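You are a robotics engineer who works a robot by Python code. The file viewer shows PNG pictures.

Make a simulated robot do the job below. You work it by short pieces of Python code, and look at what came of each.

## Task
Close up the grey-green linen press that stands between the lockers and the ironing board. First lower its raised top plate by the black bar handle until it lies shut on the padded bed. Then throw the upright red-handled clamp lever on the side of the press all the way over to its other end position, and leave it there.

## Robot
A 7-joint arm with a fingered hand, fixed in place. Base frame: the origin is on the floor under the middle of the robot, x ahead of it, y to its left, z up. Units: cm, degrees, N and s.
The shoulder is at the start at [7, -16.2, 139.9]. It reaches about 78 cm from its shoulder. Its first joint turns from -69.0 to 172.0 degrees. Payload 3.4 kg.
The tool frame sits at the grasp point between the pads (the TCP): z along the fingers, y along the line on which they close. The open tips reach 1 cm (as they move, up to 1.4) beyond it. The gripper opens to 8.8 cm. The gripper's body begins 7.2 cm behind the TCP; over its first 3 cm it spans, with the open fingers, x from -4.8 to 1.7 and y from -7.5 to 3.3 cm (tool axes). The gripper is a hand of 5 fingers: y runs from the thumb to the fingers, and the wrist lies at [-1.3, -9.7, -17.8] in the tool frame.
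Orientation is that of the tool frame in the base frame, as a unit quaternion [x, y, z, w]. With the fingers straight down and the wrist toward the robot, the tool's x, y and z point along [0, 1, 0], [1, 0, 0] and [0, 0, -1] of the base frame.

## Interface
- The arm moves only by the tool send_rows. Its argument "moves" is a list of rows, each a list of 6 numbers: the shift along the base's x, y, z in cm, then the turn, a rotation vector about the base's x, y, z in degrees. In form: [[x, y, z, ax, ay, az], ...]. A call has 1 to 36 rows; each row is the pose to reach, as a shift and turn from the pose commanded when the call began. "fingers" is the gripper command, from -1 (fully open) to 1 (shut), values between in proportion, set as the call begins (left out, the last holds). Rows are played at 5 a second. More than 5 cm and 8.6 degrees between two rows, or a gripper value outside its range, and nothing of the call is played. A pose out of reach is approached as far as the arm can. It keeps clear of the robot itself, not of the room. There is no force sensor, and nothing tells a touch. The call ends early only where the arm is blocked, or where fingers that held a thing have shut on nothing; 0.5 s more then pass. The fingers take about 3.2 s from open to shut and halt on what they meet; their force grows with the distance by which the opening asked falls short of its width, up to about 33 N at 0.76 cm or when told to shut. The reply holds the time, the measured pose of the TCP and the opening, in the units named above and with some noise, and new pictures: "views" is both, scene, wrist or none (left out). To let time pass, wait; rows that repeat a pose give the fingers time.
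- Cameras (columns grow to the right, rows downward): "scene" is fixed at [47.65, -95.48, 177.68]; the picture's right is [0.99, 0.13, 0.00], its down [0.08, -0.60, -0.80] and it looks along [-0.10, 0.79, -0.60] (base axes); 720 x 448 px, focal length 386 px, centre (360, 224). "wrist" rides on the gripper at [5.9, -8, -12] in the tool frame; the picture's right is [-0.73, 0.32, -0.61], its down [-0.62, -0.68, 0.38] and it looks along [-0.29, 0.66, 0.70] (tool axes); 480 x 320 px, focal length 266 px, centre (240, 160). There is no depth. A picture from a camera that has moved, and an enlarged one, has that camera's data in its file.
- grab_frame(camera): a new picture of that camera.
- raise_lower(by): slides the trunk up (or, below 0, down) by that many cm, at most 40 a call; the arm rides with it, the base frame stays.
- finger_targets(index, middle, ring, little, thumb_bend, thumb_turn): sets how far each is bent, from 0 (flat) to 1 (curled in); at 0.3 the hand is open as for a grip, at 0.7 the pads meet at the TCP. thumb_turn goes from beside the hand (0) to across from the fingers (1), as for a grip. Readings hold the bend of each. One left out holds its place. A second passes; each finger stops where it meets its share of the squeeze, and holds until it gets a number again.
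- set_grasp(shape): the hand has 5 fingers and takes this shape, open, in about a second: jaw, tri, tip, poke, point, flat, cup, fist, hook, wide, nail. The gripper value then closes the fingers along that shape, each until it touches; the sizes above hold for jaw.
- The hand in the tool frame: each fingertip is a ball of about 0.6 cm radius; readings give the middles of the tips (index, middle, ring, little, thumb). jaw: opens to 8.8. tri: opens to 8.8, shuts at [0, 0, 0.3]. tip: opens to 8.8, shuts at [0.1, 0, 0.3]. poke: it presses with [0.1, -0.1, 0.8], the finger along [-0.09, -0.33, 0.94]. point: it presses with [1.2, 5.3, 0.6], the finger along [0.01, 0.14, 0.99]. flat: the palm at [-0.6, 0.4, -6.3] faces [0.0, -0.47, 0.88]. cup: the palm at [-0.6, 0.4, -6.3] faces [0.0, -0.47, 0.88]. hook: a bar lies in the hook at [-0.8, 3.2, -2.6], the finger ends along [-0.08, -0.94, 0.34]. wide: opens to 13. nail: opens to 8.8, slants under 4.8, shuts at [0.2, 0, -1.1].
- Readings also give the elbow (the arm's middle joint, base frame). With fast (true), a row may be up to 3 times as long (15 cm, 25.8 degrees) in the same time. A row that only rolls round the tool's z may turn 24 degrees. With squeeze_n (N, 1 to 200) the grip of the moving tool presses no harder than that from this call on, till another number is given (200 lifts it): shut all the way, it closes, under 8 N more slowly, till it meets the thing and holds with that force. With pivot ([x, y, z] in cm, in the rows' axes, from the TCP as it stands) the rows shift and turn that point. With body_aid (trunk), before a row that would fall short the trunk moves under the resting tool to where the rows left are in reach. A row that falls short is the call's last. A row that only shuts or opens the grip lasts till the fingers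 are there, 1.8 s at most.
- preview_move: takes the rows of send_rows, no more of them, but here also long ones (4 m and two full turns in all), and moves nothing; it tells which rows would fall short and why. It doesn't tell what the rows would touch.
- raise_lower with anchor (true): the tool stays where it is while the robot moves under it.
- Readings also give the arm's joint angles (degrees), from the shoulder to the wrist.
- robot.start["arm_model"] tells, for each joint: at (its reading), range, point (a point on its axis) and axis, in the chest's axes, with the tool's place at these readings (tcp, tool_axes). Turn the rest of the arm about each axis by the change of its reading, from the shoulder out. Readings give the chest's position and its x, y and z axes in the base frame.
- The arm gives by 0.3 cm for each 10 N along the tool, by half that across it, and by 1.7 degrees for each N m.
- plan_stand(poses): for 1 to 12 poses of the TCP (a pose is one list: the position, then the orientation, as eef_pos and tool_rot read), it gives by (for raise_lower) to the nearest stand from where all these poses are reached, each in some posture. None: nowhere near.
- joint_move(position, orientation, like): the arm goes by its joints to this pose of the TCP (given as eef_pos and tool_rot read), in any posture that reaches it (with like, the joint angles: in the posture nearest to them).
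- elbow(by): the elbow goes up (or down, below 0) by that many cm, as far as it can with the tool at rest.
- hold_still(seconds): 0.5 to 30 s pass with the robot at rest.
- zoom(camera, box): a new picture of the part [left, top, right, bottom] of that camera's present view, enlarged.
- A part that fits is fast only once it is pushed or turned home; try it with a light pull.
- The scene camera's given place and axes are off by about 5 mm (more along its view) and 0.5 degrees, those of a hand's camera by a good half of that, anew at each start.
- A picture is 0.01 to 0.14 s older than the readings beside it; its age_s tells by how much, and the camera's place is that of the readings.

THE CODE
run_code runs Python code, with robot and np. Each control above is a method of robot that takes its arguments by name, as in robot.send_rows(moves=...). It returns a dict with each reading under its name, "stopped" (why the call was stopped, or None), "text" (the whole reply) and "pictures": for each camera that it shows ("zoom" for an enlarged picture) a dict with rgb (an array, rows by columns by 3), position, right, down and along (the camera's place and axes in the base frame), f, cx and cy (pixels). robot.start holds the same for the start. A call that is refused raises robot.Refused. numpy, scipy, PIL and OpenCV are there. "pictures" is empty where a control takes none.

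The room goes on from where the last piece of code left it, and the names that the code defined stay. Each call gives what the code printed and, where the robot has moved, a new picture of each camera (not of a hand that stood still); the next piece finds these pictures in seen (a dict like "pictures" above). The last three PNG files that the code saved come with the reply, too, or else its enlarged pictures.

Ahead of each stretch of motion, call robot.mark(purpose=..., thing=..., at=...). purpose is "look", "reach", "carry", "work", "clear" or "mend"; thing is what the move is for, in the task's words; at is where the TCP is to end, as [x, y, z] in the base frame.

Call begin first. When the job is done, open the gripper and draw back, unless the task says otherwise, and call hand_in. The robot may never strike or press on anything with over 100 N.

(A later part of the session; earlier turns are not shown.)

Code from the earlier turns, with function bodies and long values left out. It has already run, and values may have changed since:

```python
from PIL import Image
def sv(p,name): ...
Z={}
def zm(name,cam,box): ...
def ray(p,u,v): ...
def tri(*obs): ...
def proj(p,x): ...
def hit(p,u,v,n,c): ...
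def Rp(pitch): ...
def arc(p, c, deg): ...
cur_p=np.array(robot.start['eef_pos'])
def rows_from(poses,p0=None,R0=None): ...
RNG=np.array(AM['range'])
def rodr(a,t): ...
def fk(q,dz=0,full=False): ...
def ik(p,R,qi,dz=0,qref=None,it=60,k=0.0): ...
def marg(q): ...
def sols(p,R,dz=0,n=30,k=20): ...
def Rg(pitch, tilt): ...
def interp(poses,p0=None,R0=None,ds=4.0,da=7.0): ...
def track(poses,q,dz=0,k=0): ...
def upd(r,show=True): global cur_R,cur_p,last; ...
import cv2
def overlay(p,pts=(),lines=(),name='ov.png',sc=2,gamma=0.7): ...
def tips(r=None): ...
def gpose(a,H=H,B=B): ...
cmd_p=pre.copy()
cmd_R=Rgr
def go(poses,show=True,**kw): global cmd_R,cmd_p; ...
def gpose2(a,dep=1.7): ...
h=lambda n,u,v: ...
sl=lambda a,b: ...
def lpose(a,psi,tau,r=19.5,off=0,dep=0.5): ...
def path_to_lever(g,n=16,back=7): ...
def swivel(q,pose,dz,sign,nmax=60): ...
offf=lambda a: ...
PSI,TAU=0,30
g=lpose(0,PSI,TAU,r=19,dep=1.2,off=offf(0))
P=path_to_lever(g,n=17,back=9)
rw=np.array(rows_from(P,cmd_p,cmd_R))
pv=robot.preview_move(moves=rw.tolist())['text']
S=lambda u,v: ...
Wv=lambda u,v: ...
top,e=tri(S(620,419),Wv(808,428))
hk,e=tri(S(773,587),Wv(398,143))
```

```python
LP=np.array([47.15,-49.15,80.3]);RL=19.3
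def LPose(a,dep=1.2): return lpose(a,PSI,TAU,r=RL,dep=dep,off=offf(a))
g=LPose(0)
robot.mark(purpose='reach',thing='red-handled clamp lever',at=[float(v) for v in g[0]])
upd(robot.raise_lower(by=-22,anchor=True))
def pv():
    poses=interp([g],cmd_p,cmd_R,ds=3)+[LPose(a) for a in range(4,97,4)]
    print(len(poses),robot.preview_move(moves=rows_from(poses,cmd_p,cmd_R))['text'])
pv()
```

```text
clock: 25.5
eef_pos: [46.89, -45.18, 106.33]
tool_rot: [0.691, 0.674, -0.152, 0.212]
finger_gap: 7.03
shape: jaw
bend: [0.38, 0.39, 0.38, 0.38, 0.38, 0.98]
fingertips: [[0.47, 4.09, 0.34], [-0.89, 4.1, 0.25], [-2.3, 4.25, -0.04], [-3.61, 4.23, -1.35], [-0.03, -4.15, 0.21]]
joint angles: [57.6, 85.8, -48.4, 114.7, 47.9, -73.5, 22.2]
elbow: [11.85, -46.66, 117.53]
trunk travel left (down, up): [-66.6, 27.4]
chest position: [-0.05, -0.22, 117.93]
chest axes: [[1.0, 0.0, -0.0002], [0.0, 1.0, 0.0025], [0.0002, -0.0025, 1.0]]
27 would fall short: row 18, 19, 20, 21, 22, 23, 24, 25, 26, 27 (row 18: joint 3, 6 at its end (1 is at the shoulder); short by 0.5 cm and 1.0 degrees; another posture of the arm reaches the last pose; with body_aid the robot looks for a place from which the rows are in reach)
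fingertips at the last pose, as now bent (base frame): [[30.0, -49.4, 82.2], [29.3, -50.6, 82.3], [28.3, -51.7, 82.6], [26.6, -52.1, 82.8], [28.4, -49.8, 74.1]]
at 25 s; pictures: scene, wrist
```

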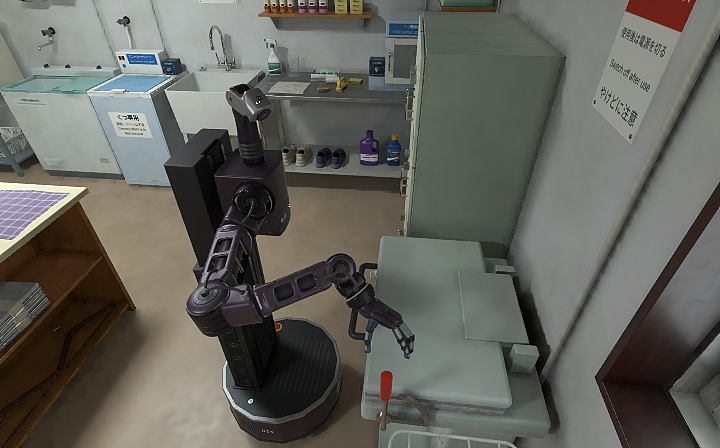

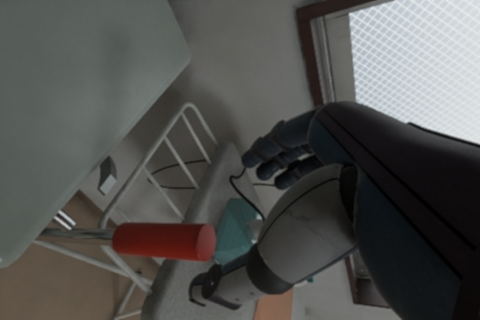

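```python
p0=cmd_p.copy()
go([(p0+(g[0]-p0)*s,g[1]) for s in (0.2,0.48,0.75,0.92,1)],fingers=-0.4)
qg=np.array(last['joint angles']);e0=fk(qg,-22,True)[2][3][2]
L=[LPose(a) for a in range(0,101,5)]
for qs in swivel(qg,g,-22,-1,nmax=40)[0::3]:
    tr2=track(L,qs,-22,4);print(round(fk(qs,-22,True)[2][3][2]-e0,1),qs.round(0),[int(marg(a)) if e<0.2 else -int(e) for a,e in tr2[::2]],tr2[17][0].round(0))
upd(robot.elbow(by=-10))
print(robot.preview_move(moves=rows_from([LPose(a) for a in range(4,101,4)],cmd_p,cmd_R))['text'])
```

```text
clock: 27.1
eef_pos: [47.15, -49.65, 98.77]
tool_rot: [0.691, 0.674, -0.152, 0.212]
finger_gap: 5.93
shape: jaw
bend: [0.42, 0.42, 0.42, 0.43, 0.43, 0.99]
fingertips: [[0.49, 3.67, 0.3], [-0.83, 3.71, 0.28], [-2.33, 3.68, -0.04], [-3.47, 3.78, -1.13], [0.07, -3.69, 0.19]]
joint angles: [48.0, 88.2, -55.0, 106.6, 41.3, -55.4, 26.4]
elbow: [9.99, -47.02, 117.08]
joints allow a turn about the tool's z of: [30.0, -70.0]
trunk travel left (down, up): [-66.6, 27.4]
chest position: [-0.06, -0.22, 117.93]
chest axes: [[1.0, 0.0, -0.0002], [0.0, 1.0, 0.0025], [0.0002, -0.0025, 1.0]]
err [-0.09  0.1   0.21] [ 0.14 -0.05 -0.07]
0.0 [ 48.  88. -55. 107.  41. -55.  26.] [26, 28, 22, 20, 21, 11, -4, -16, -14, 0, -8] [ -34.   52.  -20.   76. -101.  -81.  157.]
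-0.2 [ 35.  88. -42. 106.  41. -55.  26.] [26, 28, 22, 20, 21, 9, -5, -15, -12, 0, -8] [ -34.   52.  -19.   76. -102.  -81.  157.]
-0.7 [ 23.  87. -29. 106.  41. -56.  25.] [25, 28, 22, 20, 21, 7, -5, -15, -10, 0, -8] [ -35.   51.  -18.   76. -103.  -81.  157.]
-1.6 [ 11.  85. -16. 106.  41. -57.  23.] [24, 28, 22, 20, 21, 7, -5, -15, -9, 0, -8] [ -35.   51.  -17.   76. -103.  -81.  157.]
-4.4 [  4.  80.  -3. 106.  40. -61.  17.] [20, 22, 22, 20, 21, 24, 24, 27, 32, 19, -1] [-30.  18.  31.  76.  17.  52.   6.]
-9.0 [  5.  70.   5. 106.  37. -68.   7.] [13, 20, 22, 20, 21, 25, 24, 26, 31, 19, -1] [-31.  19.  30.  76.  20.  52.   4.]
-13.4 [  8.  60.  11. 106.  33. -75.  -3.] [7, 16, 22, 20, 21, 25, 23, 25, 30, 18, -1] [-32.  21.  27.  76.  26.  54.   1.]
clock: 28.7
eef_pos: [47.23, -49.48, 98.84]
tool_rot: [0.692, 0.673, -0.152, 0.212]
finger_gap: 5.93
shape: jaw
bend: [0.42, 0.42, 0.42, 0.43, 0.43, 0.99]
fingertips: [[0.49, 3.67, 0.3], [-0.83, 3.71, 0.28], [-2.33, 3.68, -0.04], [-3.47, 3.78, -1.13], [0.07, -3.69, 0.19]]
joint angles: [44.5, 88.2, -50.5, 106.9, 41.9, -56.2, 25.8]
elbow: [10.55, -46.78, 116.61]
trunk travel left (down, up): [-66.6, 27.4]
chest position: [0.04, -0.29, 117.74]
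chest axes: [[1.0, 0.0, -0.0002], [0.0, 1.0, 0.0026], [0.0002, -0.0026, 1.0]]
every row is in reach
fingertips at the last pose, as now bent (base frame): [[29.9, -49.4, 80.6], [29.2, -50.6, 80.7], [28.2, -51.7, 80.7], [26.7, -52.2, 81.0], [28.9, -49.8, 73.3]]
at 29 s; pictures: scene, wrist
```

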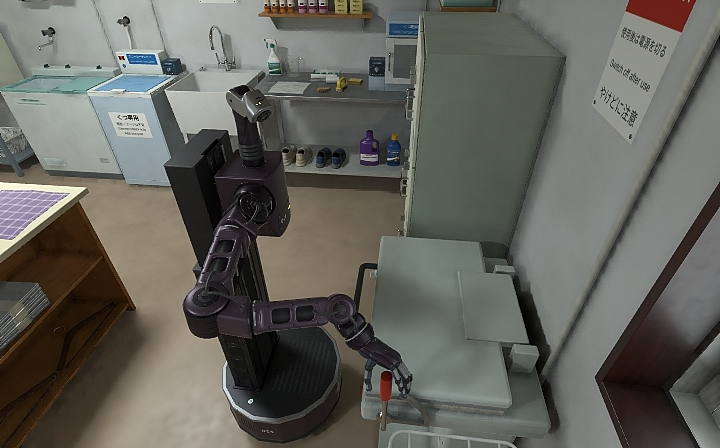

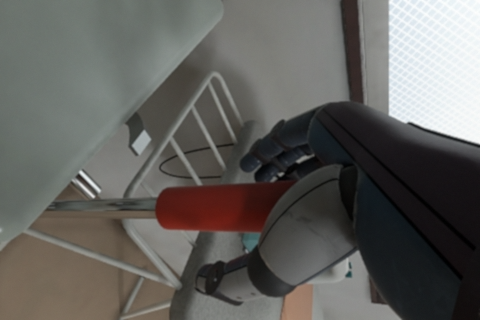

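```python
import re,ast
def cmd_est():
    t=robot.preview_move(moves=[[0,0,0,0,0,0]])['text'];F=np.array(ast.literal_eval(t.split('(base frame):')[1].strip()))
    return (F-cmd_R.apply(last['fingertips'])).mean(0)
print(cmd_est(),cmd_p)
Z['w7']=seen['wrist']
for st in (3,4,5,6,8):
    for sl_ in (0.2,0.15,0.1):
        Ls=[lpose(a,PSI,TAU,r=RL,dep=1.2,off=-5+sl_*a) for a in range(st,97,st)]
        print(st,sl_,robot.preview_move(moves=rows_from(Ls,cmd_p,cmd_R))['text'].split('\n')[0][:130])
zm('s_l3','scene',[350,340,440,440]);overlay('s_l3',tips(),name='c.png',sc=2)
```

```text
[ 47.16 -49.73  98.67] [ 47.24 -49.75  98.56]
3 0.2 every row is in reach
3 0.15 every row is in reach
3 0.1 would fall short: row 32 (row 32: joint 6 at its end (1 is at the shoulder); short by 0.6 cm and 2.0 degrees; the last pose is in 
4 0.2 every row is in reach
4 0.15 every row is in reach
4 0.1 would fall short: row 24 (row 24: joint 6 at its end (1 is at the shoulder); short by 0.5 cm and 2.0 degrees; the last pose is in 
5 0.2 every row is in reach
5 0.15 every row is in reach
5 0.1 every row is in reach
6 0.2 every row is in reach
6 0.15 every row is in reach
6 0.1 would fall short: row 16 (row 16: joint 6 at its end (1 is at the shoulder); short by 0.6 cm and 2.0 degrees; the last pose is in 
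8 0.2 every row is in reach
8 0.15 every row is in reach
8 0.1 would fall short: row 12 (row 12: joint 6 at its end (1 is at the shoulder); short by 0.6 cm and 2.0 degrees; the last pose is in 
s_l3 (448, 720, 3) 1730.7 203.2 -519.7
at 29 s; pictures: scene, wrist, s_l3.png, c.png
```

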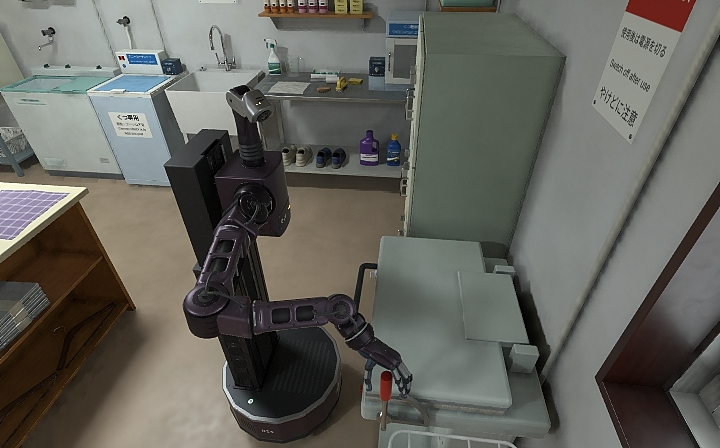

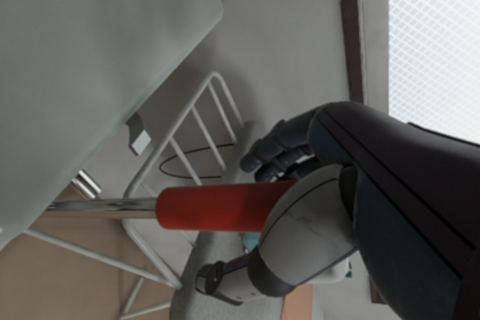

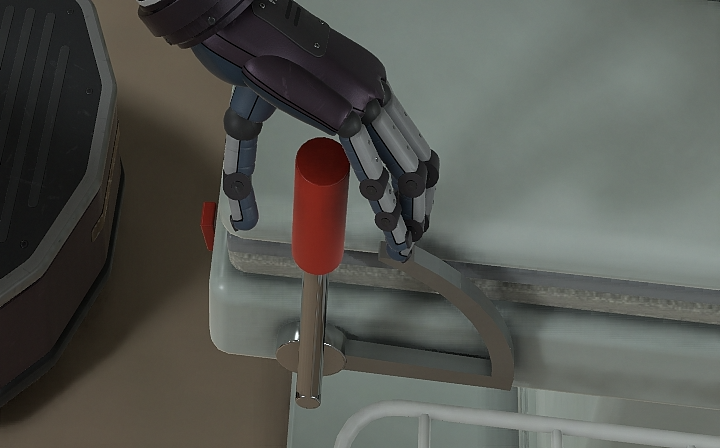

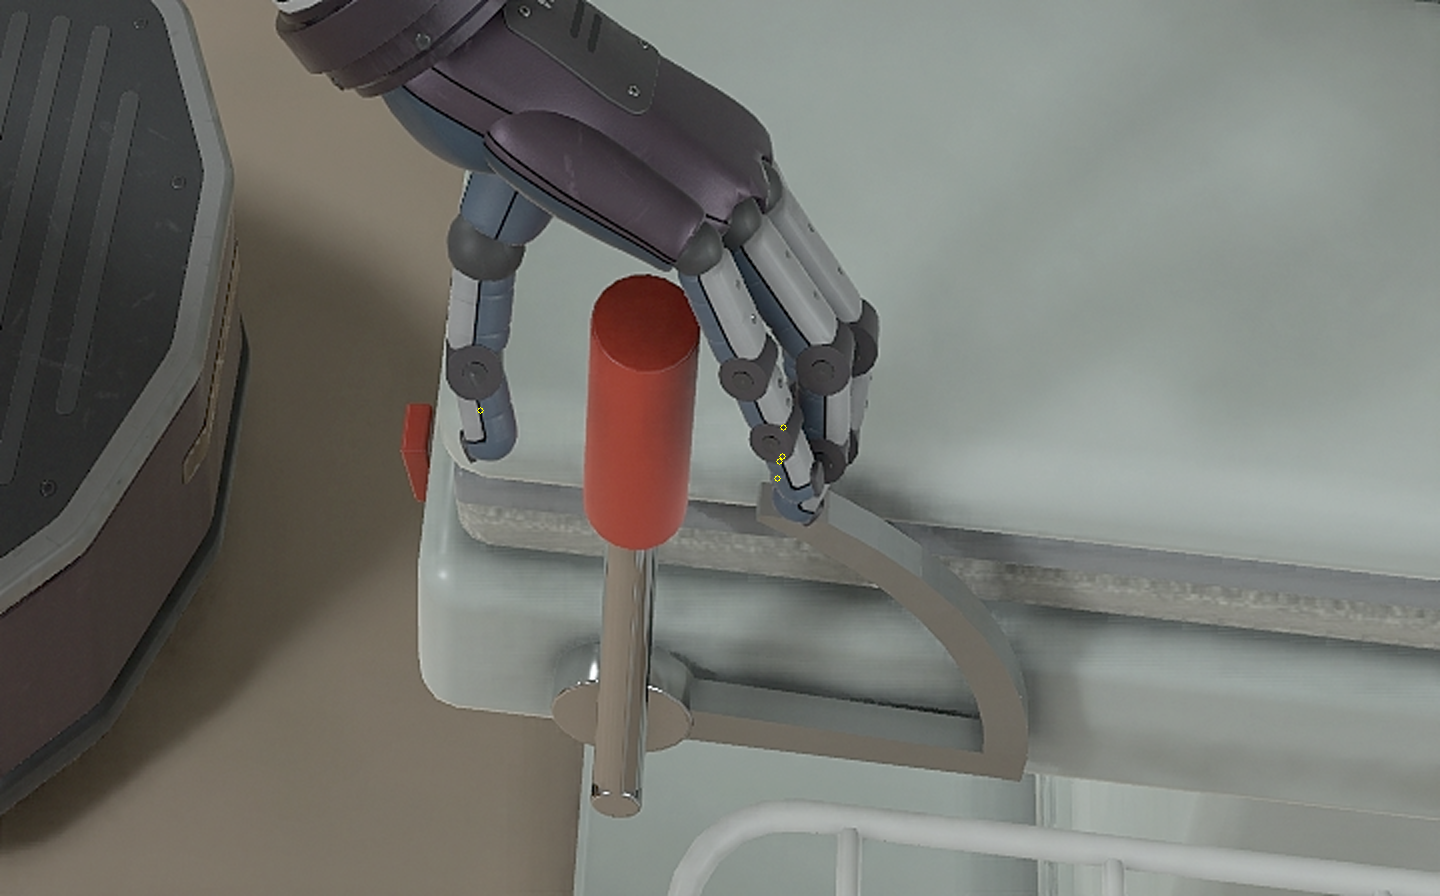

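```python
cmd_p=np.array([47.2,-49.73,98.63])
go([(cmd_p,cmd_R)],fingers=1)
zm('s_l4','scene',[350,340,440,440]);overlay('s_l4',tips(),name='c.png',sc=2)
```

```text
clock: 31.7
eef_pos: [46.85, -50.27, 98.8]
tool_rot: [0.693, 0.672, -0.152, 0.214]
finger_gap: 0.93
shape: jaw
bend: [0.63, 0.73, 0.71, 0.7, 0.63, 1.0]
fingertips: [[0.73, 1.36, 0.31], [-0.95, -0.08, 0.06], [-2.23, 0.47, 0.02], [-3.58, 0.61, -0.94], [-0.22, -0.7, 0.03]]
joint angles: [44.4, 88.4, -50.6, 106.5, 41.6, -55.8, 25.8]
elbow: [10.34, -47.29, 116.75]
joints allow a turn about the tool's z of: [30.0, -70.0]
trunk travel left (down, up): [-66.3, 27.7]
chest position: [-0.01, -0.53, 117.47]
chest axes: [[1.0, -0.0007, 0.0002], [0.0007, 1.0, 0.0047], [-0.0002, -0.0047, 1.0]]
err [-0.35 -0.54  0.17] [-0.   -0.29 -0.34]
s_l4 (448, 720, 3) 1730.7 203.2 -519.7
at 32 s; pictures: scene, wrist, s_l4.png, c.png
```

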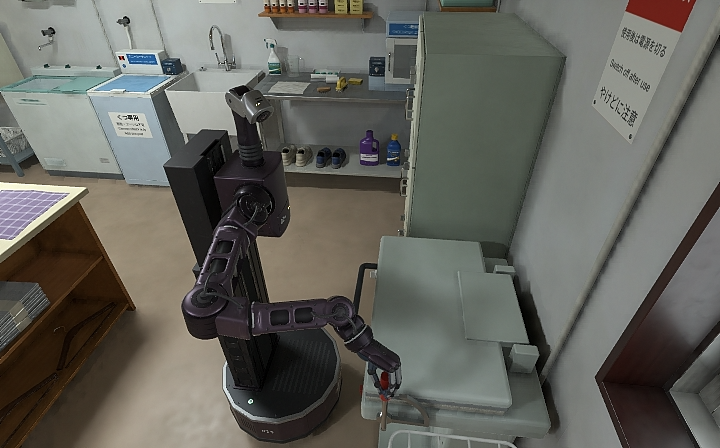

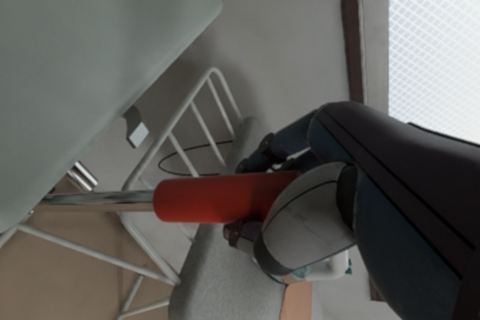

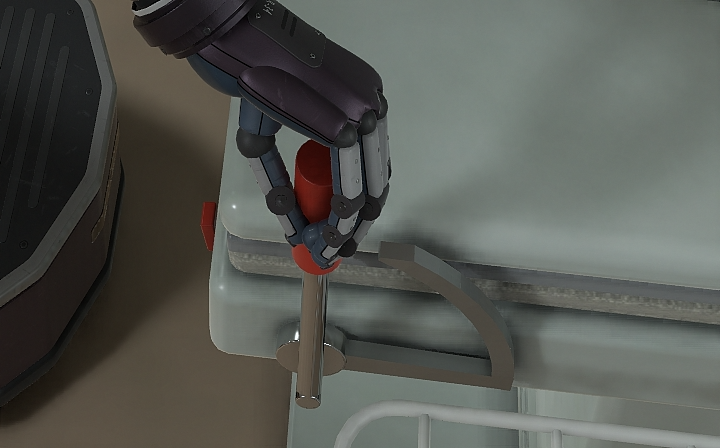

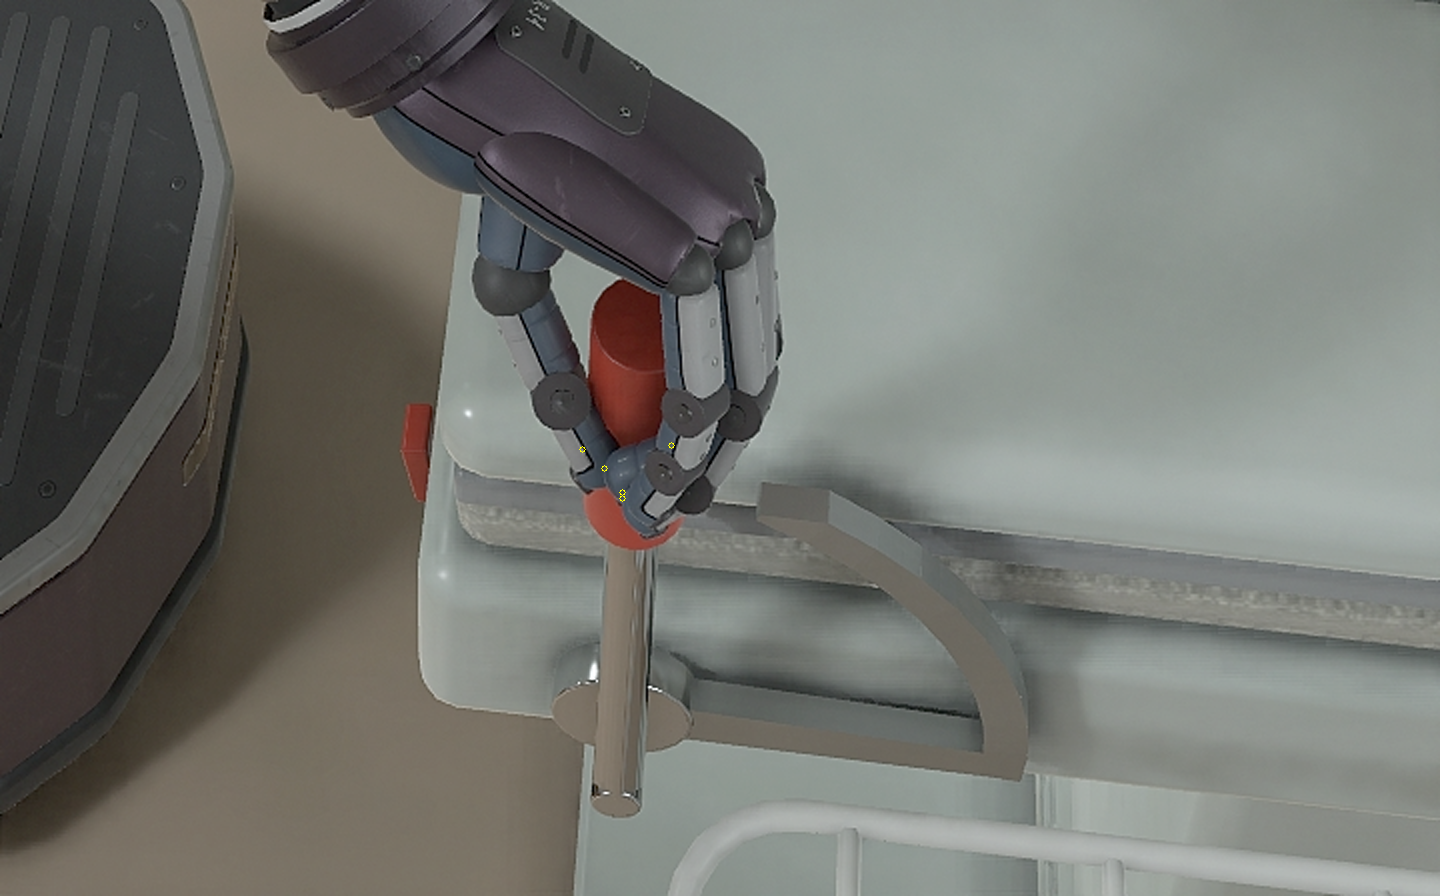

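```python
def LPose(a):
    p,R=lpose(a,PSI,TAU,r=RL+0.1,dep=1.2,off=-5+0.15*a);return p+[0,-0.5,0],R
Ls=[LPose(a) for a in (2,5,9,13,17,21,25,29,33,37,41,45,49,52.5,55)]
t=robot.preview_move(moves=rows_from(Ls+[LPose(a) for a in range(59,96,4)],cmd_p,cmd_R))['text'];print(t)
assert t.startswith('every')
robot.mark(purpose='work',thing='red-handled clamp lever',at=[float(v) for v in LPose(80)[0]])
go(Ls)
zm('s_l5','scene',[310,350,430,448]);overlay('s_l5',tips(),name='c.png',sc=2)
```

```text
every row is in reach
fingertips at the last pose, as now bent (base frame): [[29.6, -49.7, 79.9], [28.3, -51.0, 78.5], [27.7, -52.2, 79.1], [26.2, -52.8, 79.4], [28.6, -50.5, 77.8]]
clock: 35.1
eef_pos: [31.94, -50.94, 91.21]
tool_rot: [0.697, 0.529, 0.138, 0.464]
finger_gap: 0.24
shape: jaw
bend: [0.68, 0.75, 0.72, 0.72, 0.69, 1.0]
fingertips: [[0.39, 1.03, 0.18], [-0.79, -0.81, -0.14], [-2.31, -0.02, 0.12], [-3.6, 0.06, -1.03], [0.1, 0.22, -0.22]]
joint angles: [49.7, 98.0, -120.7, 113.2, -66.2, -81.7, 138.8]
elbow: [4.46, -47.26, 117.65]
joints allow a turn about the tool's z of: [0.0, -250.0]
trunk travel left (down, up): [-66.3, 27.7]
chest position: [-0.07, -0.74, 117.74]
chest axes: [[1.0, -0.0002, 0.001], [0.0002, 1.0, 0.0054], [-0.001, -0.0054, 1.0]]
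err [-0.13 -0.69  0.43] [ 0.41 -0.7  -0.39]
s_l5 (448, 720, 3) 1766.0 314.3 -576.0
at 35 s; pictures: scene, wrist, s_l5.png, c.png
```

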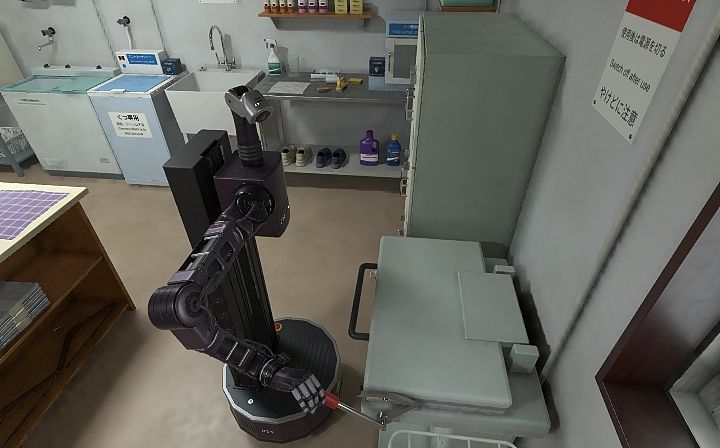

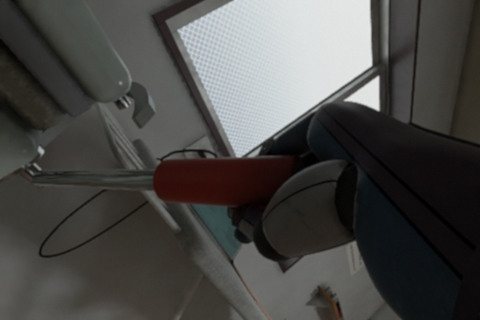

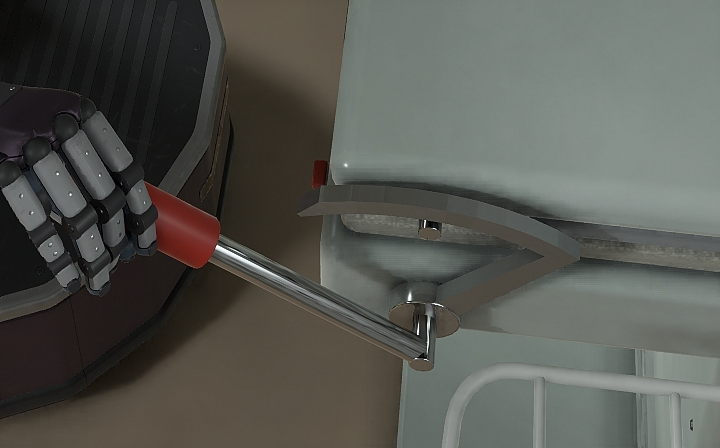

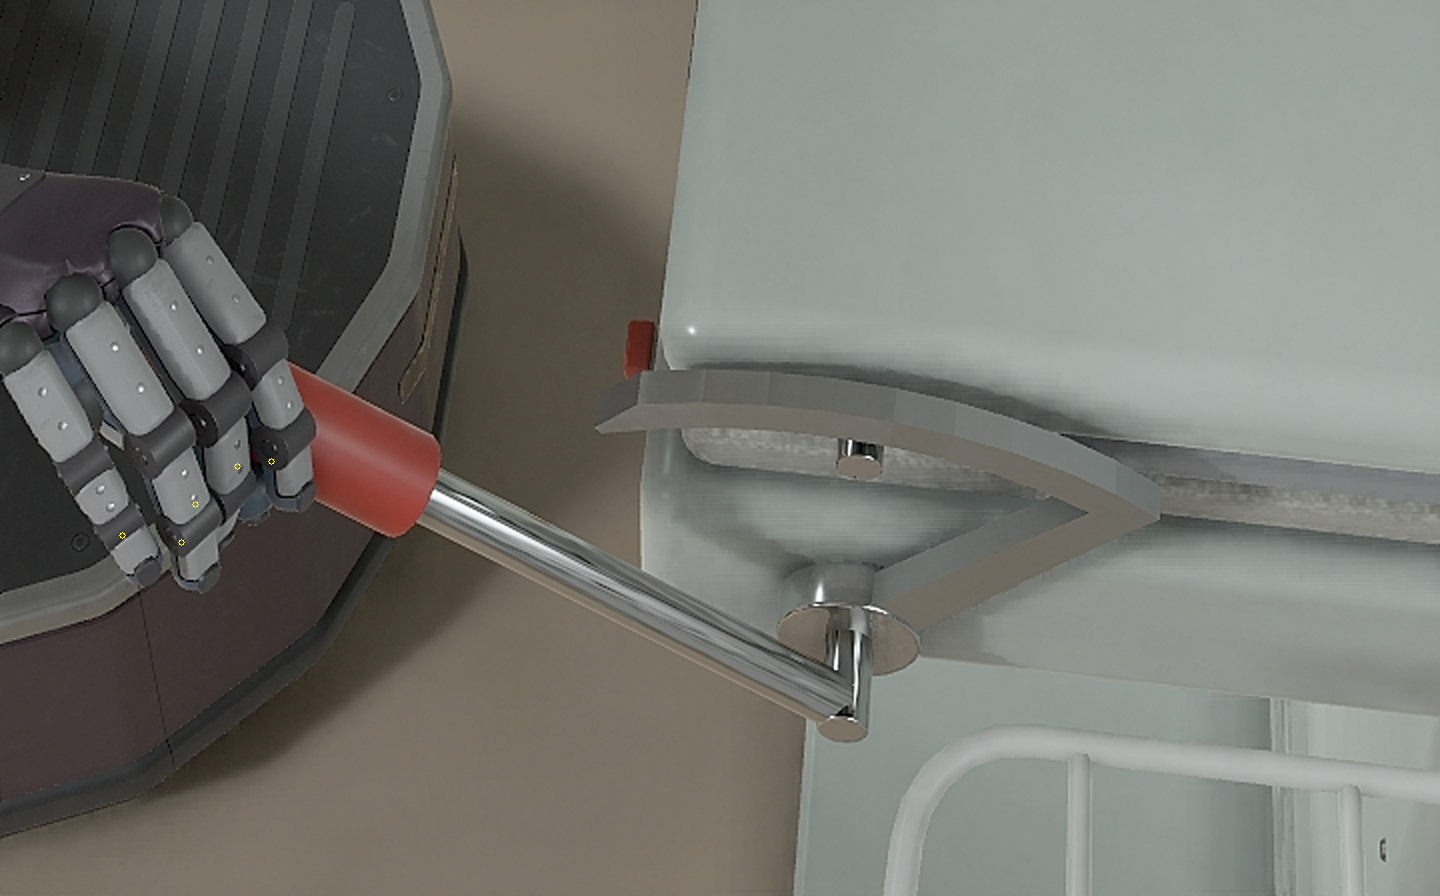

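```python
Z['w8']=seen['wrist']
def lang(n,u,v,sc=2,y=-47.28):
    k=Z[n]['f']/1442.2*5
    p=hit(n,u/sc-k,v/sc-k,[0,1,0],y);d=p-np.array([47.22,y,80.17]);return np.degrees(np.arctan2(d[2],d[0])),np.hypot(d[0],d[2])
print('start outer corner',lang('s_l4',1022,780),'inner',lang('s_l4',983,753),'tip',lang('s_l4',760,522))
print('now',lang('s_l5',1159,517),lang('s_l5',1088,514),lang('s_l5',596,428))
qn=np.array(last['joint angles']);pose=(cmd_p,cmd_R)
q,e=ik(*pose,qn,-22.2);print(q,e)
def swivel2(q,pose,dz,sign,nmax=70):
    global RNG
    keep=RNG.copy();RNG=RNG*0+[-400,400]
    try: return swivel(q,pose,dz,sign,nmax)
    finally: RNG=keep
for sg in (-1,1):
    print(sg)
    for qs in swivel2(q,pose,-22.2,sg,60)[::4]: print(qs.round(0),fk(qs,-22.2,True)[2][3].round(1),round(marg(qs)))
for sl_ in (0.15,0.4,0.7,1.0):
    Ls=[]
    for a in range(58,95,3):
        p,R=lpose(a,PSI,TAU,r=RL+0.1,dep=1.2,off=3.25+sl_*(a-55));Ls.append((p+[0,-0.8,0],R))
    print(sl_,robot.preview_move(moves=rows_from(Ls,cmd_p,cmd_R))['text'].split('\n')[0])
```

```text
start outer corner (np.float64(-3.619998979526411), np.float64(11.201513616220817)) inner (np.float64(2.9764065962382933), np.float64(9.996964251981517)) tip (np.float64(73.84490945296352), np.float64(11.516178754343962))
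now (np.float64(47.37905171915672), np.float64(11.41696122031734)) (np.float64(53.855120434750916), np.float64(10.051561146684344)) (np.float64(126.48621252408506), np.float64(11.654190170722421))
[  53.41   97.46 -124.77  112.71  -66.64  -81.    138.56] 0.3034424951983165
-1
[  53.   97. -125.  113.  -67.  -81.  139.] [  4.8 -47.1 117.4] 0
[  72.  100. -140.  113.  -69.  -78.  137.] [  3.1 -46.9 116.8] 3
[  89.  106. -151.  113.  -72.  -70.  134.] [  0.  -46.3 115.3] -4
[ 104.  116. -155.  113.  -77.  -57.  130.] [ -4.5 -44.4 112.1] -8
[ 115.  129. -153.  113.  -83.  -41.  126.] [ -8.4 -41.1 107.6] -6
[ 125.  141. -148.  113.  -90.  -25.  125.] [-10.4 -36.9 102.6] -1
[ 133.  151. -143.  113. -102.  -11.  129.] [-10.4 -32.8  98.2] -4
[ 137.  155. -140.  113. -119.   -6.  143.] [ -9.9 -31.   96.4] -8
[ 138.  156. -139.  113. -136.   -4.  160.] [ -9.7 -30.4  95.8] -9
[ 139.  157. -139.  113. -153.   -3.  176.] [ -9.5 -30.   95.5] -10
[ 139.  158. -138.  113. -170.   -3.  193.] [ -9.4 -29.7  95.2] -21
[ 140.  158. -138.  113. -188.   -3.  210.] [ -9.3 -29.5  95. ] -38
[ 140.  159. -137.  113. -205.   -3.  226.] [ -9.1 -29.2  94.7] -54
[ 141.  159. -137.  113. -222.   -4.  243.] [ -9.  -28.9  94.4] -71
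[ 143.  161. -136.  113. -239.   -5.  259.] [ -8.6 -28.3  93.9] -87
[ 146.  164. -133.  113. -257.  -10.  274.] [ -7.6 -26.8  92.5] -102
1
[  53.   97. -125.  113.  -67.  -81.  139.] [  4.8 -47.1 117.4] 0
[  36.   96. -109.  113.  -65.  -84.  140.] [  5.9 -47.2 117.8] -3
[ 18.  96. -93. 113. -64. -86. 141.] [  6.9 -47.2 118.1] -5
[  0.  96. -77. 113. -63. -88. 142.] [  7.8 -47.2 118.3] -7
[-18.  97. -61. 113. -62. -90. 143.] [  8.8 -47.2 118.5] -9
[-36.  99. -46. 113. -60. -93. 144.] [ 10.3 -47.  118.8] -12
[-54. 103. -33. 113. -57. -99. 148.] [ 12.9 -46.7 119. ] -18
[ -69.  111.  -26.  113.  -49. -107.  155.] [ 17.5 -45.4 118.9] -26
[ -81.  122.  -25.  113.  -38. -117.  165.] [ 22.7 -43.  117.7] -36
[ -89.  132.  -28.  113.  -25. -124.  178.] [ 26.9 -40.  115.5] -43
[ -96.  141.  -32.  113.  -10. -127.  192.] [ 29.9 -36.7 112.8] -46
[-103.  150.  -36.  113.    5. -128.  207.] [ 31.7 -33.3 109.7] -47
[-110.  158.  -42.  113.   20. -125.  221.] [ 32.5 -29.8 106.1] -49
[-118.  165.  -48.  113.   33. -120.  235.] [ 32.  -26.1 102.1] -63
[-128.  172.  -56.  113.   46. -111.  247.] [ 30.  -22.6  97.8] -75
[-139.  179.  -66.  113.   56. -100.  256.] [ 26.4 -19.6  93.7] -84
0.15 would fall short: row 2, 3, 4, 5, 6, 7, 8, 9, 10, 11, 12, 13 (row 2: joint 3, 6 at its end (1 is at the shoulder); short by 1.2 cm and 3.0 degrees; another posture of the arm reaches the last pose; with body_aid the robot looks for a place from which the rows are in reach)
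0.4 would fall short: row 2, 3, 4, 5, 6, 7, 8, 9, 10, 11, 12, 13 (row 2: joint 3, 6 at its end (1 is at the shoulder); short by 1.0 cm and 2.0 degrees; another posture of the arm reaches the last pose; with body_aid the robot looks for a place from which the rows are in reach)
0.7 would fall short: row 2, 3, 4, 5, 6, 7, 8, 9, 10, 11, 12, 13 (row 2: joint 3, 6 at its end (1 is at the shoulder); short by 0.7 cm and 1.0 degrees; another posture of the arm reaches the last pose; with body_aid the robot looks for a place from which the rows are in reach)
1.0 would fall short: row 3, 4, 5, 6, 7, 8, 9, 10, 11, 12, 13 (row 3: joint 3, 6 at its end (1 is at the shoulder); short by 1.1 cm and 0.0 degrees; another posture of the arm reaches the last pose; with body_aid the robot looks for a place from which the rows are in reach)
at 35 s; pictures: scene, wrist
```

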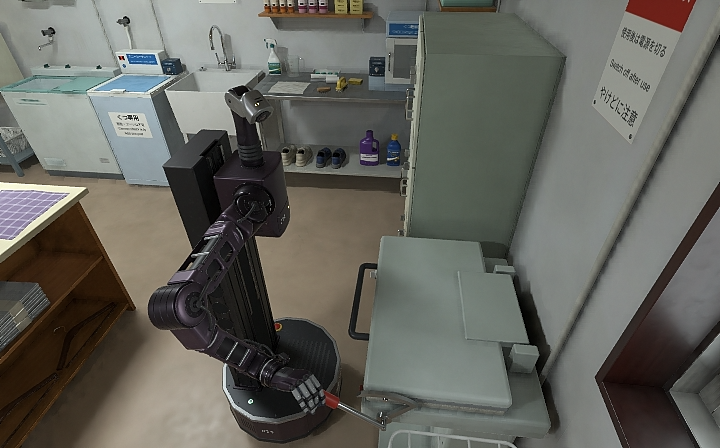

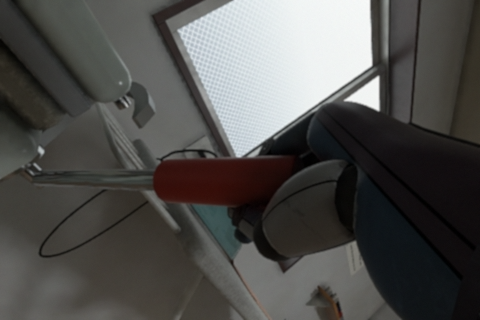

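```python
print('table',hit('s0',87,189,[0,0,1],85),hit('s0',135,308,[0,0,1],0))
def LPose(a,sl_=0.15):
    p,R=lpose(a,PSI,TAU,r=RL+0.1,dep=1.2,off=3.25+sl_*(a-55));return p+[0,-0.8,0],R
for k in (0,4):
  for d in (8,14,-10,-15,-20,-25,-30,-35):
    q=qn.copy();mm=[];ee=[]
    for dd in np.linspace(0,d,30)[1:]:
        q,e=ik(*pose,q,-22.2+dd,it=(10 if k else 40),k=k);mm.append(marg(q));ee.append(e)
    tr2=track([LPose(a) for a in range(55,101,3)],q,-22.2+d,k)
    print(k,d,round(max(ee),1),q.round(0),fk(q,-22.2+d,True)[2][3].round(0),[int(marg(a)) if e<0.2 else -round(e,1) for a,e in tr2[::2]],tr2[10][0].round(0),fk(tr2[10][0],-22.2+d,True)[2][3].round(0))
```

```text
table [-93.54  36.29  85.  ] [-103.86   38.7     0.  ]
0 8 5.4 [-32.  78. -39.  97. -72. -80. 140.] [  5. -46. 118.] [1, 0, 0, 0, 0, np.float64(-8.0), np.float64(-13.8), np.float64(-17.2)] [ -10.   33.  -16.   29. -125.  -81.  172.] [  5. -32.  99.]
0 14 5.6 [-20.  66. -47.  81. -79. -75. 144.] [  4. -44. 118.] [5, 1, 0, np.float64(-0.7), np.float64(-12.7), np.float64(-14.6), np.float64(-16.9), np.float64(-19.5)] [  -5.   30.  -24.   19. -124.  -79.  169.] [  7. -31. 104.]
0 -10 0.2 [  52.  116. -108.  127.  -64.  -64.  133.] [ -2. -45. 114.] [17, 6, 0, np.float64(-2.5), np.float64(-18.5), np.float64(-30.2), 0, 0] [  17.   86. -113.  106.  -73.  -81.  155.] [  7. -47. 103.]
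0 -15 0.1 [ 51. 124. -98. 132. -59. -57. 133.] [ -5. -43. 112.] [12, 14, 6, 0, 0, np.float64(-10.1), np.float64(-4.6), np.float64(-8.3)] [ 103.  118. -147.  110.  -91.  -81.  148.] [ -5. -44.  97.]
0 -20 0.0 [ 49. 132. -89. 135. -53. -49. 133.] [ -7. -41. 110.] [9, 10, 13, 7, 0, 0, np.float64(-6.8), np.float64(-2.9)] [  88.  118. -143.  118.  -86.  -81.  147.] [ -6. -44.  96.]
0 -25 0.0 [ 48. 138. -79. 136. -47. -42. 135.] [ -8. -39. 107.] [8, 8, 9, 11, 10, 1, 0, np.float64(-3.3)] [  72.  121. -125.  125.  -81.  -80.  147.] [ -6. -44.  95.]
0 -30 0.0 [ 46. 145. -69. 135. -42. -35. 139.] [ -9. -36. 105.] [2, 5, 7, 8, 10, 13, 6, 0] [  75.  130. -115.  131.  -78.  -66.  145.] [-10. -42.  91.]
0 -35 0.5 [ 49. 147. -60. 132. -31. -24. 133.] [-11. -35. 100.] [0, 2, 4, 6, 7, 8, 9, 11] [  91.  139. -107.  134.  -71.  -44.  139.] [-14. -39.  82.]
4 8 5.7 [ -8.  81. -68.  97. -68. -81. 143.] [  7. -46. 118.] [np.float64(-2.1), np.float64(-0.7), 2, 3, 0, np.float64(-8.1), np.float64(-11.7), np.float64(-15.3)] [ -10.   33.  -17.   29. -125.  -81.  172.] [  5. -32.  99.]
4 14 6.1 [-18.  67. -50.  81. -78. -77. 145.] [  5. -44. 118.] [5, 5, 3, np.float64(-0.7), np.float64(-12.7), np.float64(-14.6), np.float64(-16.9), np.float64(-19.4)] [  -5.   31.  -28.   19. -121.  -79.  168.] [  7. -31. 104.]
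4 -10 0.3 [  62.  118. -113.  127.  -65.  -59.  131.] [ -4. -45. 112.] [17, 13, 4, np.float64(-2.5), np.float64(-13.5), np.float64(-31.5), np.float64(-34.4), np.float64(-10.6)] [  34.   86. -132.  106.  -72.  -81.  155.] [  8. -47. 103.]
4 -15 0.1 [  60.  125. -102.  132.  -59.  -51.  129.] [ -7. -43. 110.] [12, 14, 15, 8, np.float64(-1.0), np.float64(-10.3), np.float64(-5.0), np.float64(-8.3)] [ 103.  119. -147.  110.  -92.  -81.  148.] [ -5. -44.  97.]
4 -20 0.0 [ 57. 132. -91. 135. -51. -45. 128.] [ -8. -41. 108.] [9, 10, 13, 16, 11, 2, np.float64(-4.6), np.float64(-3.0)] [  97.  124. -144.  118.  -90.  -73.  146.] [ -8. -43.  94.]
4 -25 0.0 [ 55. 137. -80. 136. -44. -38. 129.] [-10. -39. 105.] [8, 8, 9, 11, 14, 15, 6, np.float64(-1.9)] [  90.  128. -131.  125.  -86.  -65.  145.] [-10. -42.  91.]
4 -30 0.0 [ 52. 143. -70. 135. -36. -31. 130.] [-10. -37. 103.] [4, 7, 7, 8, 9, 10, 13, 9] [  94.  136. -120.  131.  -81.  -50.  142.] [-13. -39.  85.]
4 -35 0.0 [ 50. 147. -60. 132. -28. -23. 130.] [-11. -35.  99.] [0, 4, 6, 6, 5, 4, 4, 7] [ 106.  143. -109.  134.  -68.  -30.  130.] [-15. -37.  76.]
at 35 s; pictures: none, as the robot has not moved
```

```python
robot.mark(purpose='work',thing='red-handled clamp lever',at=[float(v) for v in LPose(80)[0]])
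upd(robot.raise_lower(by=-27,anchor=True))
print(cmd_est(),cmd_p)
for sl_ in (0.0,0.15,0.3):
    print(sl_,robot.preview_move(moves=rows_from([LPose(a,sl_) for a in range(58,98,3)],cmd_p,cmd_R))['text'].split('\n')[0])
zm('s_l6','scene',[310,350,430,448]);overlay('s_l6',tips(),name='c.png',sc=2)
```

```text
clock: 39.5
eef_pos: [31.87, -51.03, 90.97]
tool_rot: [0.698, 0.528, 0.136, 0.463]
finger_gap: 0.26
shape: jaw
bend: [0.68, 0.76, 0.72, 0.72, 0.69, 1.0]
fingertips: [[0.39, 1.03, 0.18], [-0.81, -0.95, -0.25], [-2.31, -0.02, 0.12], [-3.6, 0.06, -1.03], [0.1, 0.22, -0.22]]
joint angles: [51.1, 140.1, -74.8, 135.5, -41.4, -36.6, 131.8]
elbow: [-9.51, -38.2, 104.86]
trunk travel left (down, up): [-39.3, 54.7]
chest position: [-0.09, -0.38, 90.73]
chest axes: [[1.0, -0.0002, 0.0015], [0.0001, 1.0, 0.0055], [-0.0015, -0.0055, 1.0]]
[ 32.05 -50.24  90.75] [ 32.07 -50.25  90.78]
0.0 every row is in reach
0.15 every row is in reach
0.3 every row is in reach
s_l6 (448, 720, 3) 1766.0 314.3 -576.0
at 39 s; pictures: scene, wrist, s_l6.png, c.png
```

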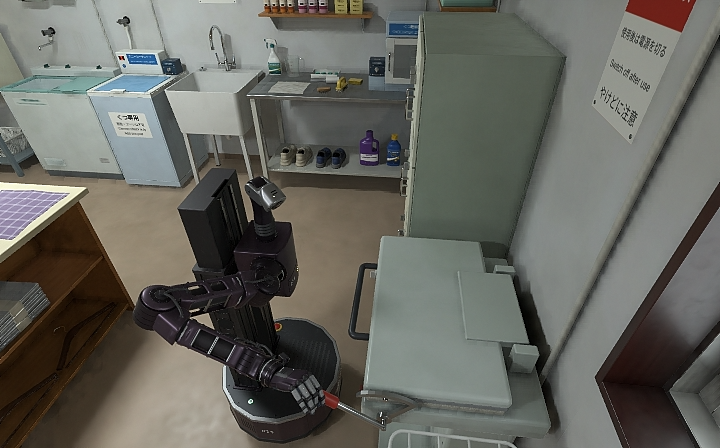

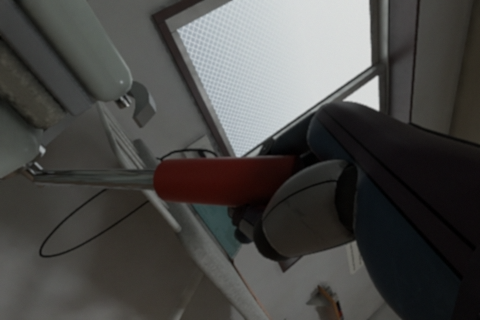

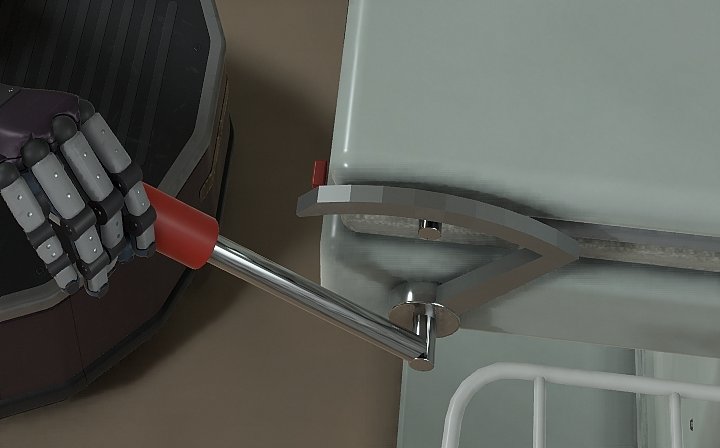

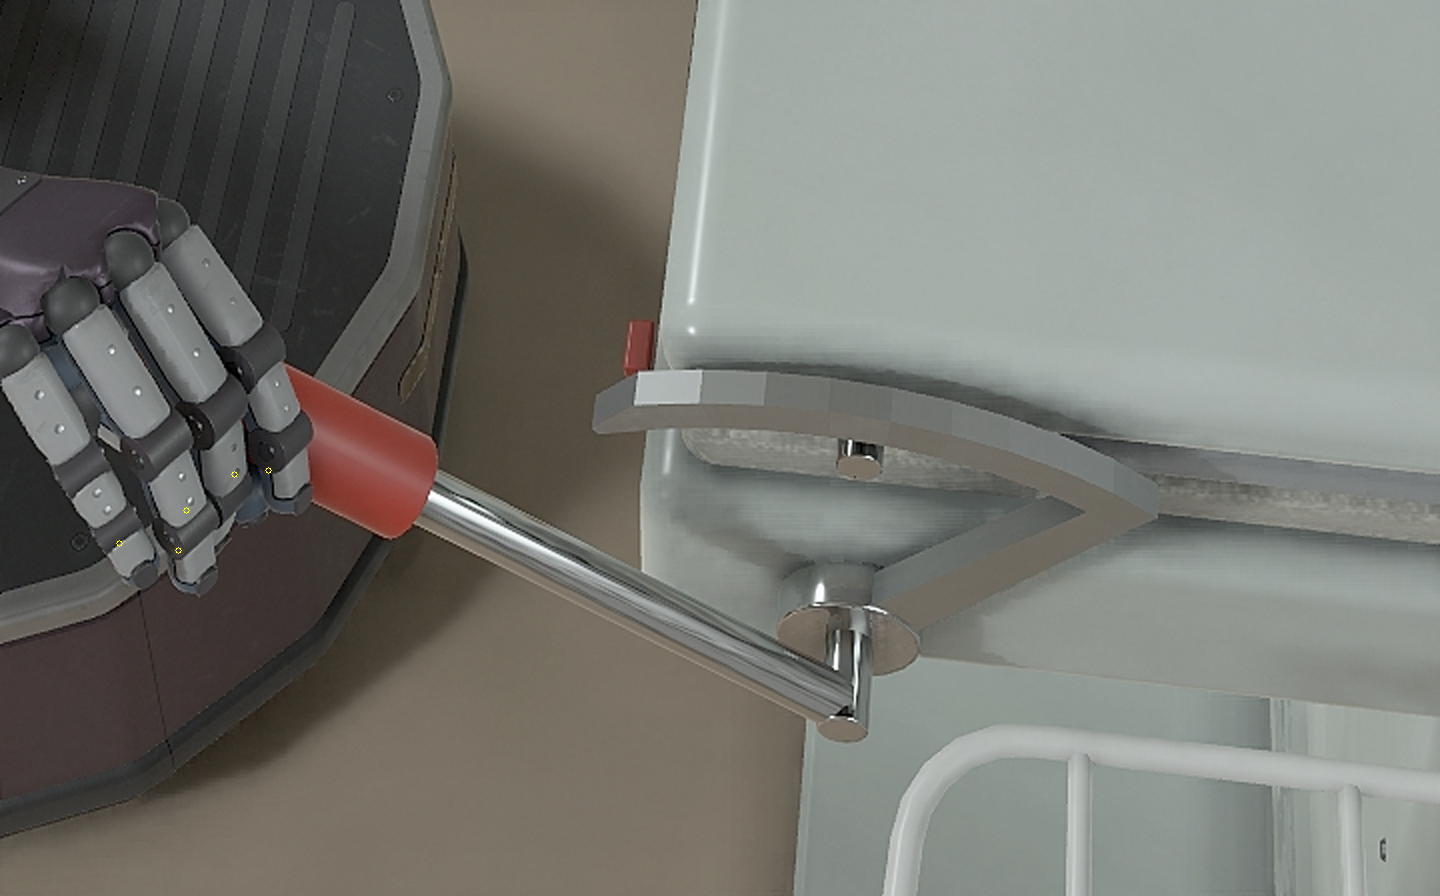

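```python
def lever_angle(p):
    if isinstance(p,str):p=Z[p]
    im=np.asarray(p['rgb']).astype(float);m=((im[...,0]>55)&(im[...,0]>2.0*im[...,1])&(im[...,0]>2.0*im[...,2])).astype(np.uint8)
    n,lab,st,_=cv2.connectedComponentsWithStats(m);i=1+np.argmax(st[1:,4]);v,u=np.nonzero(lab==i)
    k=p['f']/1442.2*5
    d=p['along']+np.outer((u-k-p['cx'])/p['f'],p['right'])+np.outer((v-k-p['cy'])/p['f'],p['down'])
    X=p['position']+d*((LP[1]-p['position'][1])/d[:,1])[:,None]-LP
    r=np.hypot(X[:,0],X[:,2]);a=np.degrees(np.arctan2(-X[:,0],X[:,2]));s=(r>15)&(r<16.3)
    return (np.percentile(a[s],3)+np.percentile(a[s],97))/2
print(lever_angle('s_l3'),lever_angle('s_l5'),lever_angle('s_l6'))
def LPose(a,sl_=0.05):
    p,R=lpose(a,PSI,TAU,r=RL+0.2,dep=1.2,off=3.25+sl_*(a-55));return p+[0,-0.9,0],R
A=55;la=lever_angle('s_l6')
def step(da):
    global A,la
    Ls=[LPose(A+da*s) for s in (0.5,1)];go(Ls,show=False);A+=da
    Z['s_now']=robot.zoom(camera='scene',box=[310,350,430,448])['pictures']['zoom'];l2=lever_angle('s_now')
    tang=np.array([-np.cos(np.radians(A)),0,-np.sin(np.radians(A))]);lag=-(cur_p-Ls[-1][0])@tang
    print('cmd',A,'lever',round(l2,1),'moved',round(l2-la,1),'lag cm',round(lag,2),last['bend'],last['joint angles'])
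    mv=l2-la;la=l2;return mv,lag
while A<84:
    mv,lag=step(4.5)
    if mv<2.8 or lag>0.8 or last['stopped']: break
overlay('s_now',tips(),name='c.png',sc=2)
```

```text
0.24924508923001087 53.06447403464914 53.44409627602813
err [-0.09 -0.42  0.13] [ 0.5  -0.54 -0.17]
cmd 59.5 lever 62.0 moved 8.5 lag cm 0.07 [0.68, 0.75, 0.72, 0.72, 0.69, 1.0] [58.3, 138.2, -82.9, 135.5, -49.0, -39.3, 133.4]
err [-0.1  -0.29  0.12] [ 0.48 -0.28 -0.14]
cmd 64.0 lever 56.1 moved -5.8 lag cm 0.06 [0.68, 0.76, 0.72, 0.72, 0.7, 1.0] [63.8, 136.8, -90.6, 135.6, -55.9, -43.2, 135.3]
at 41 s; pictures: scene, wrist, c.png
```

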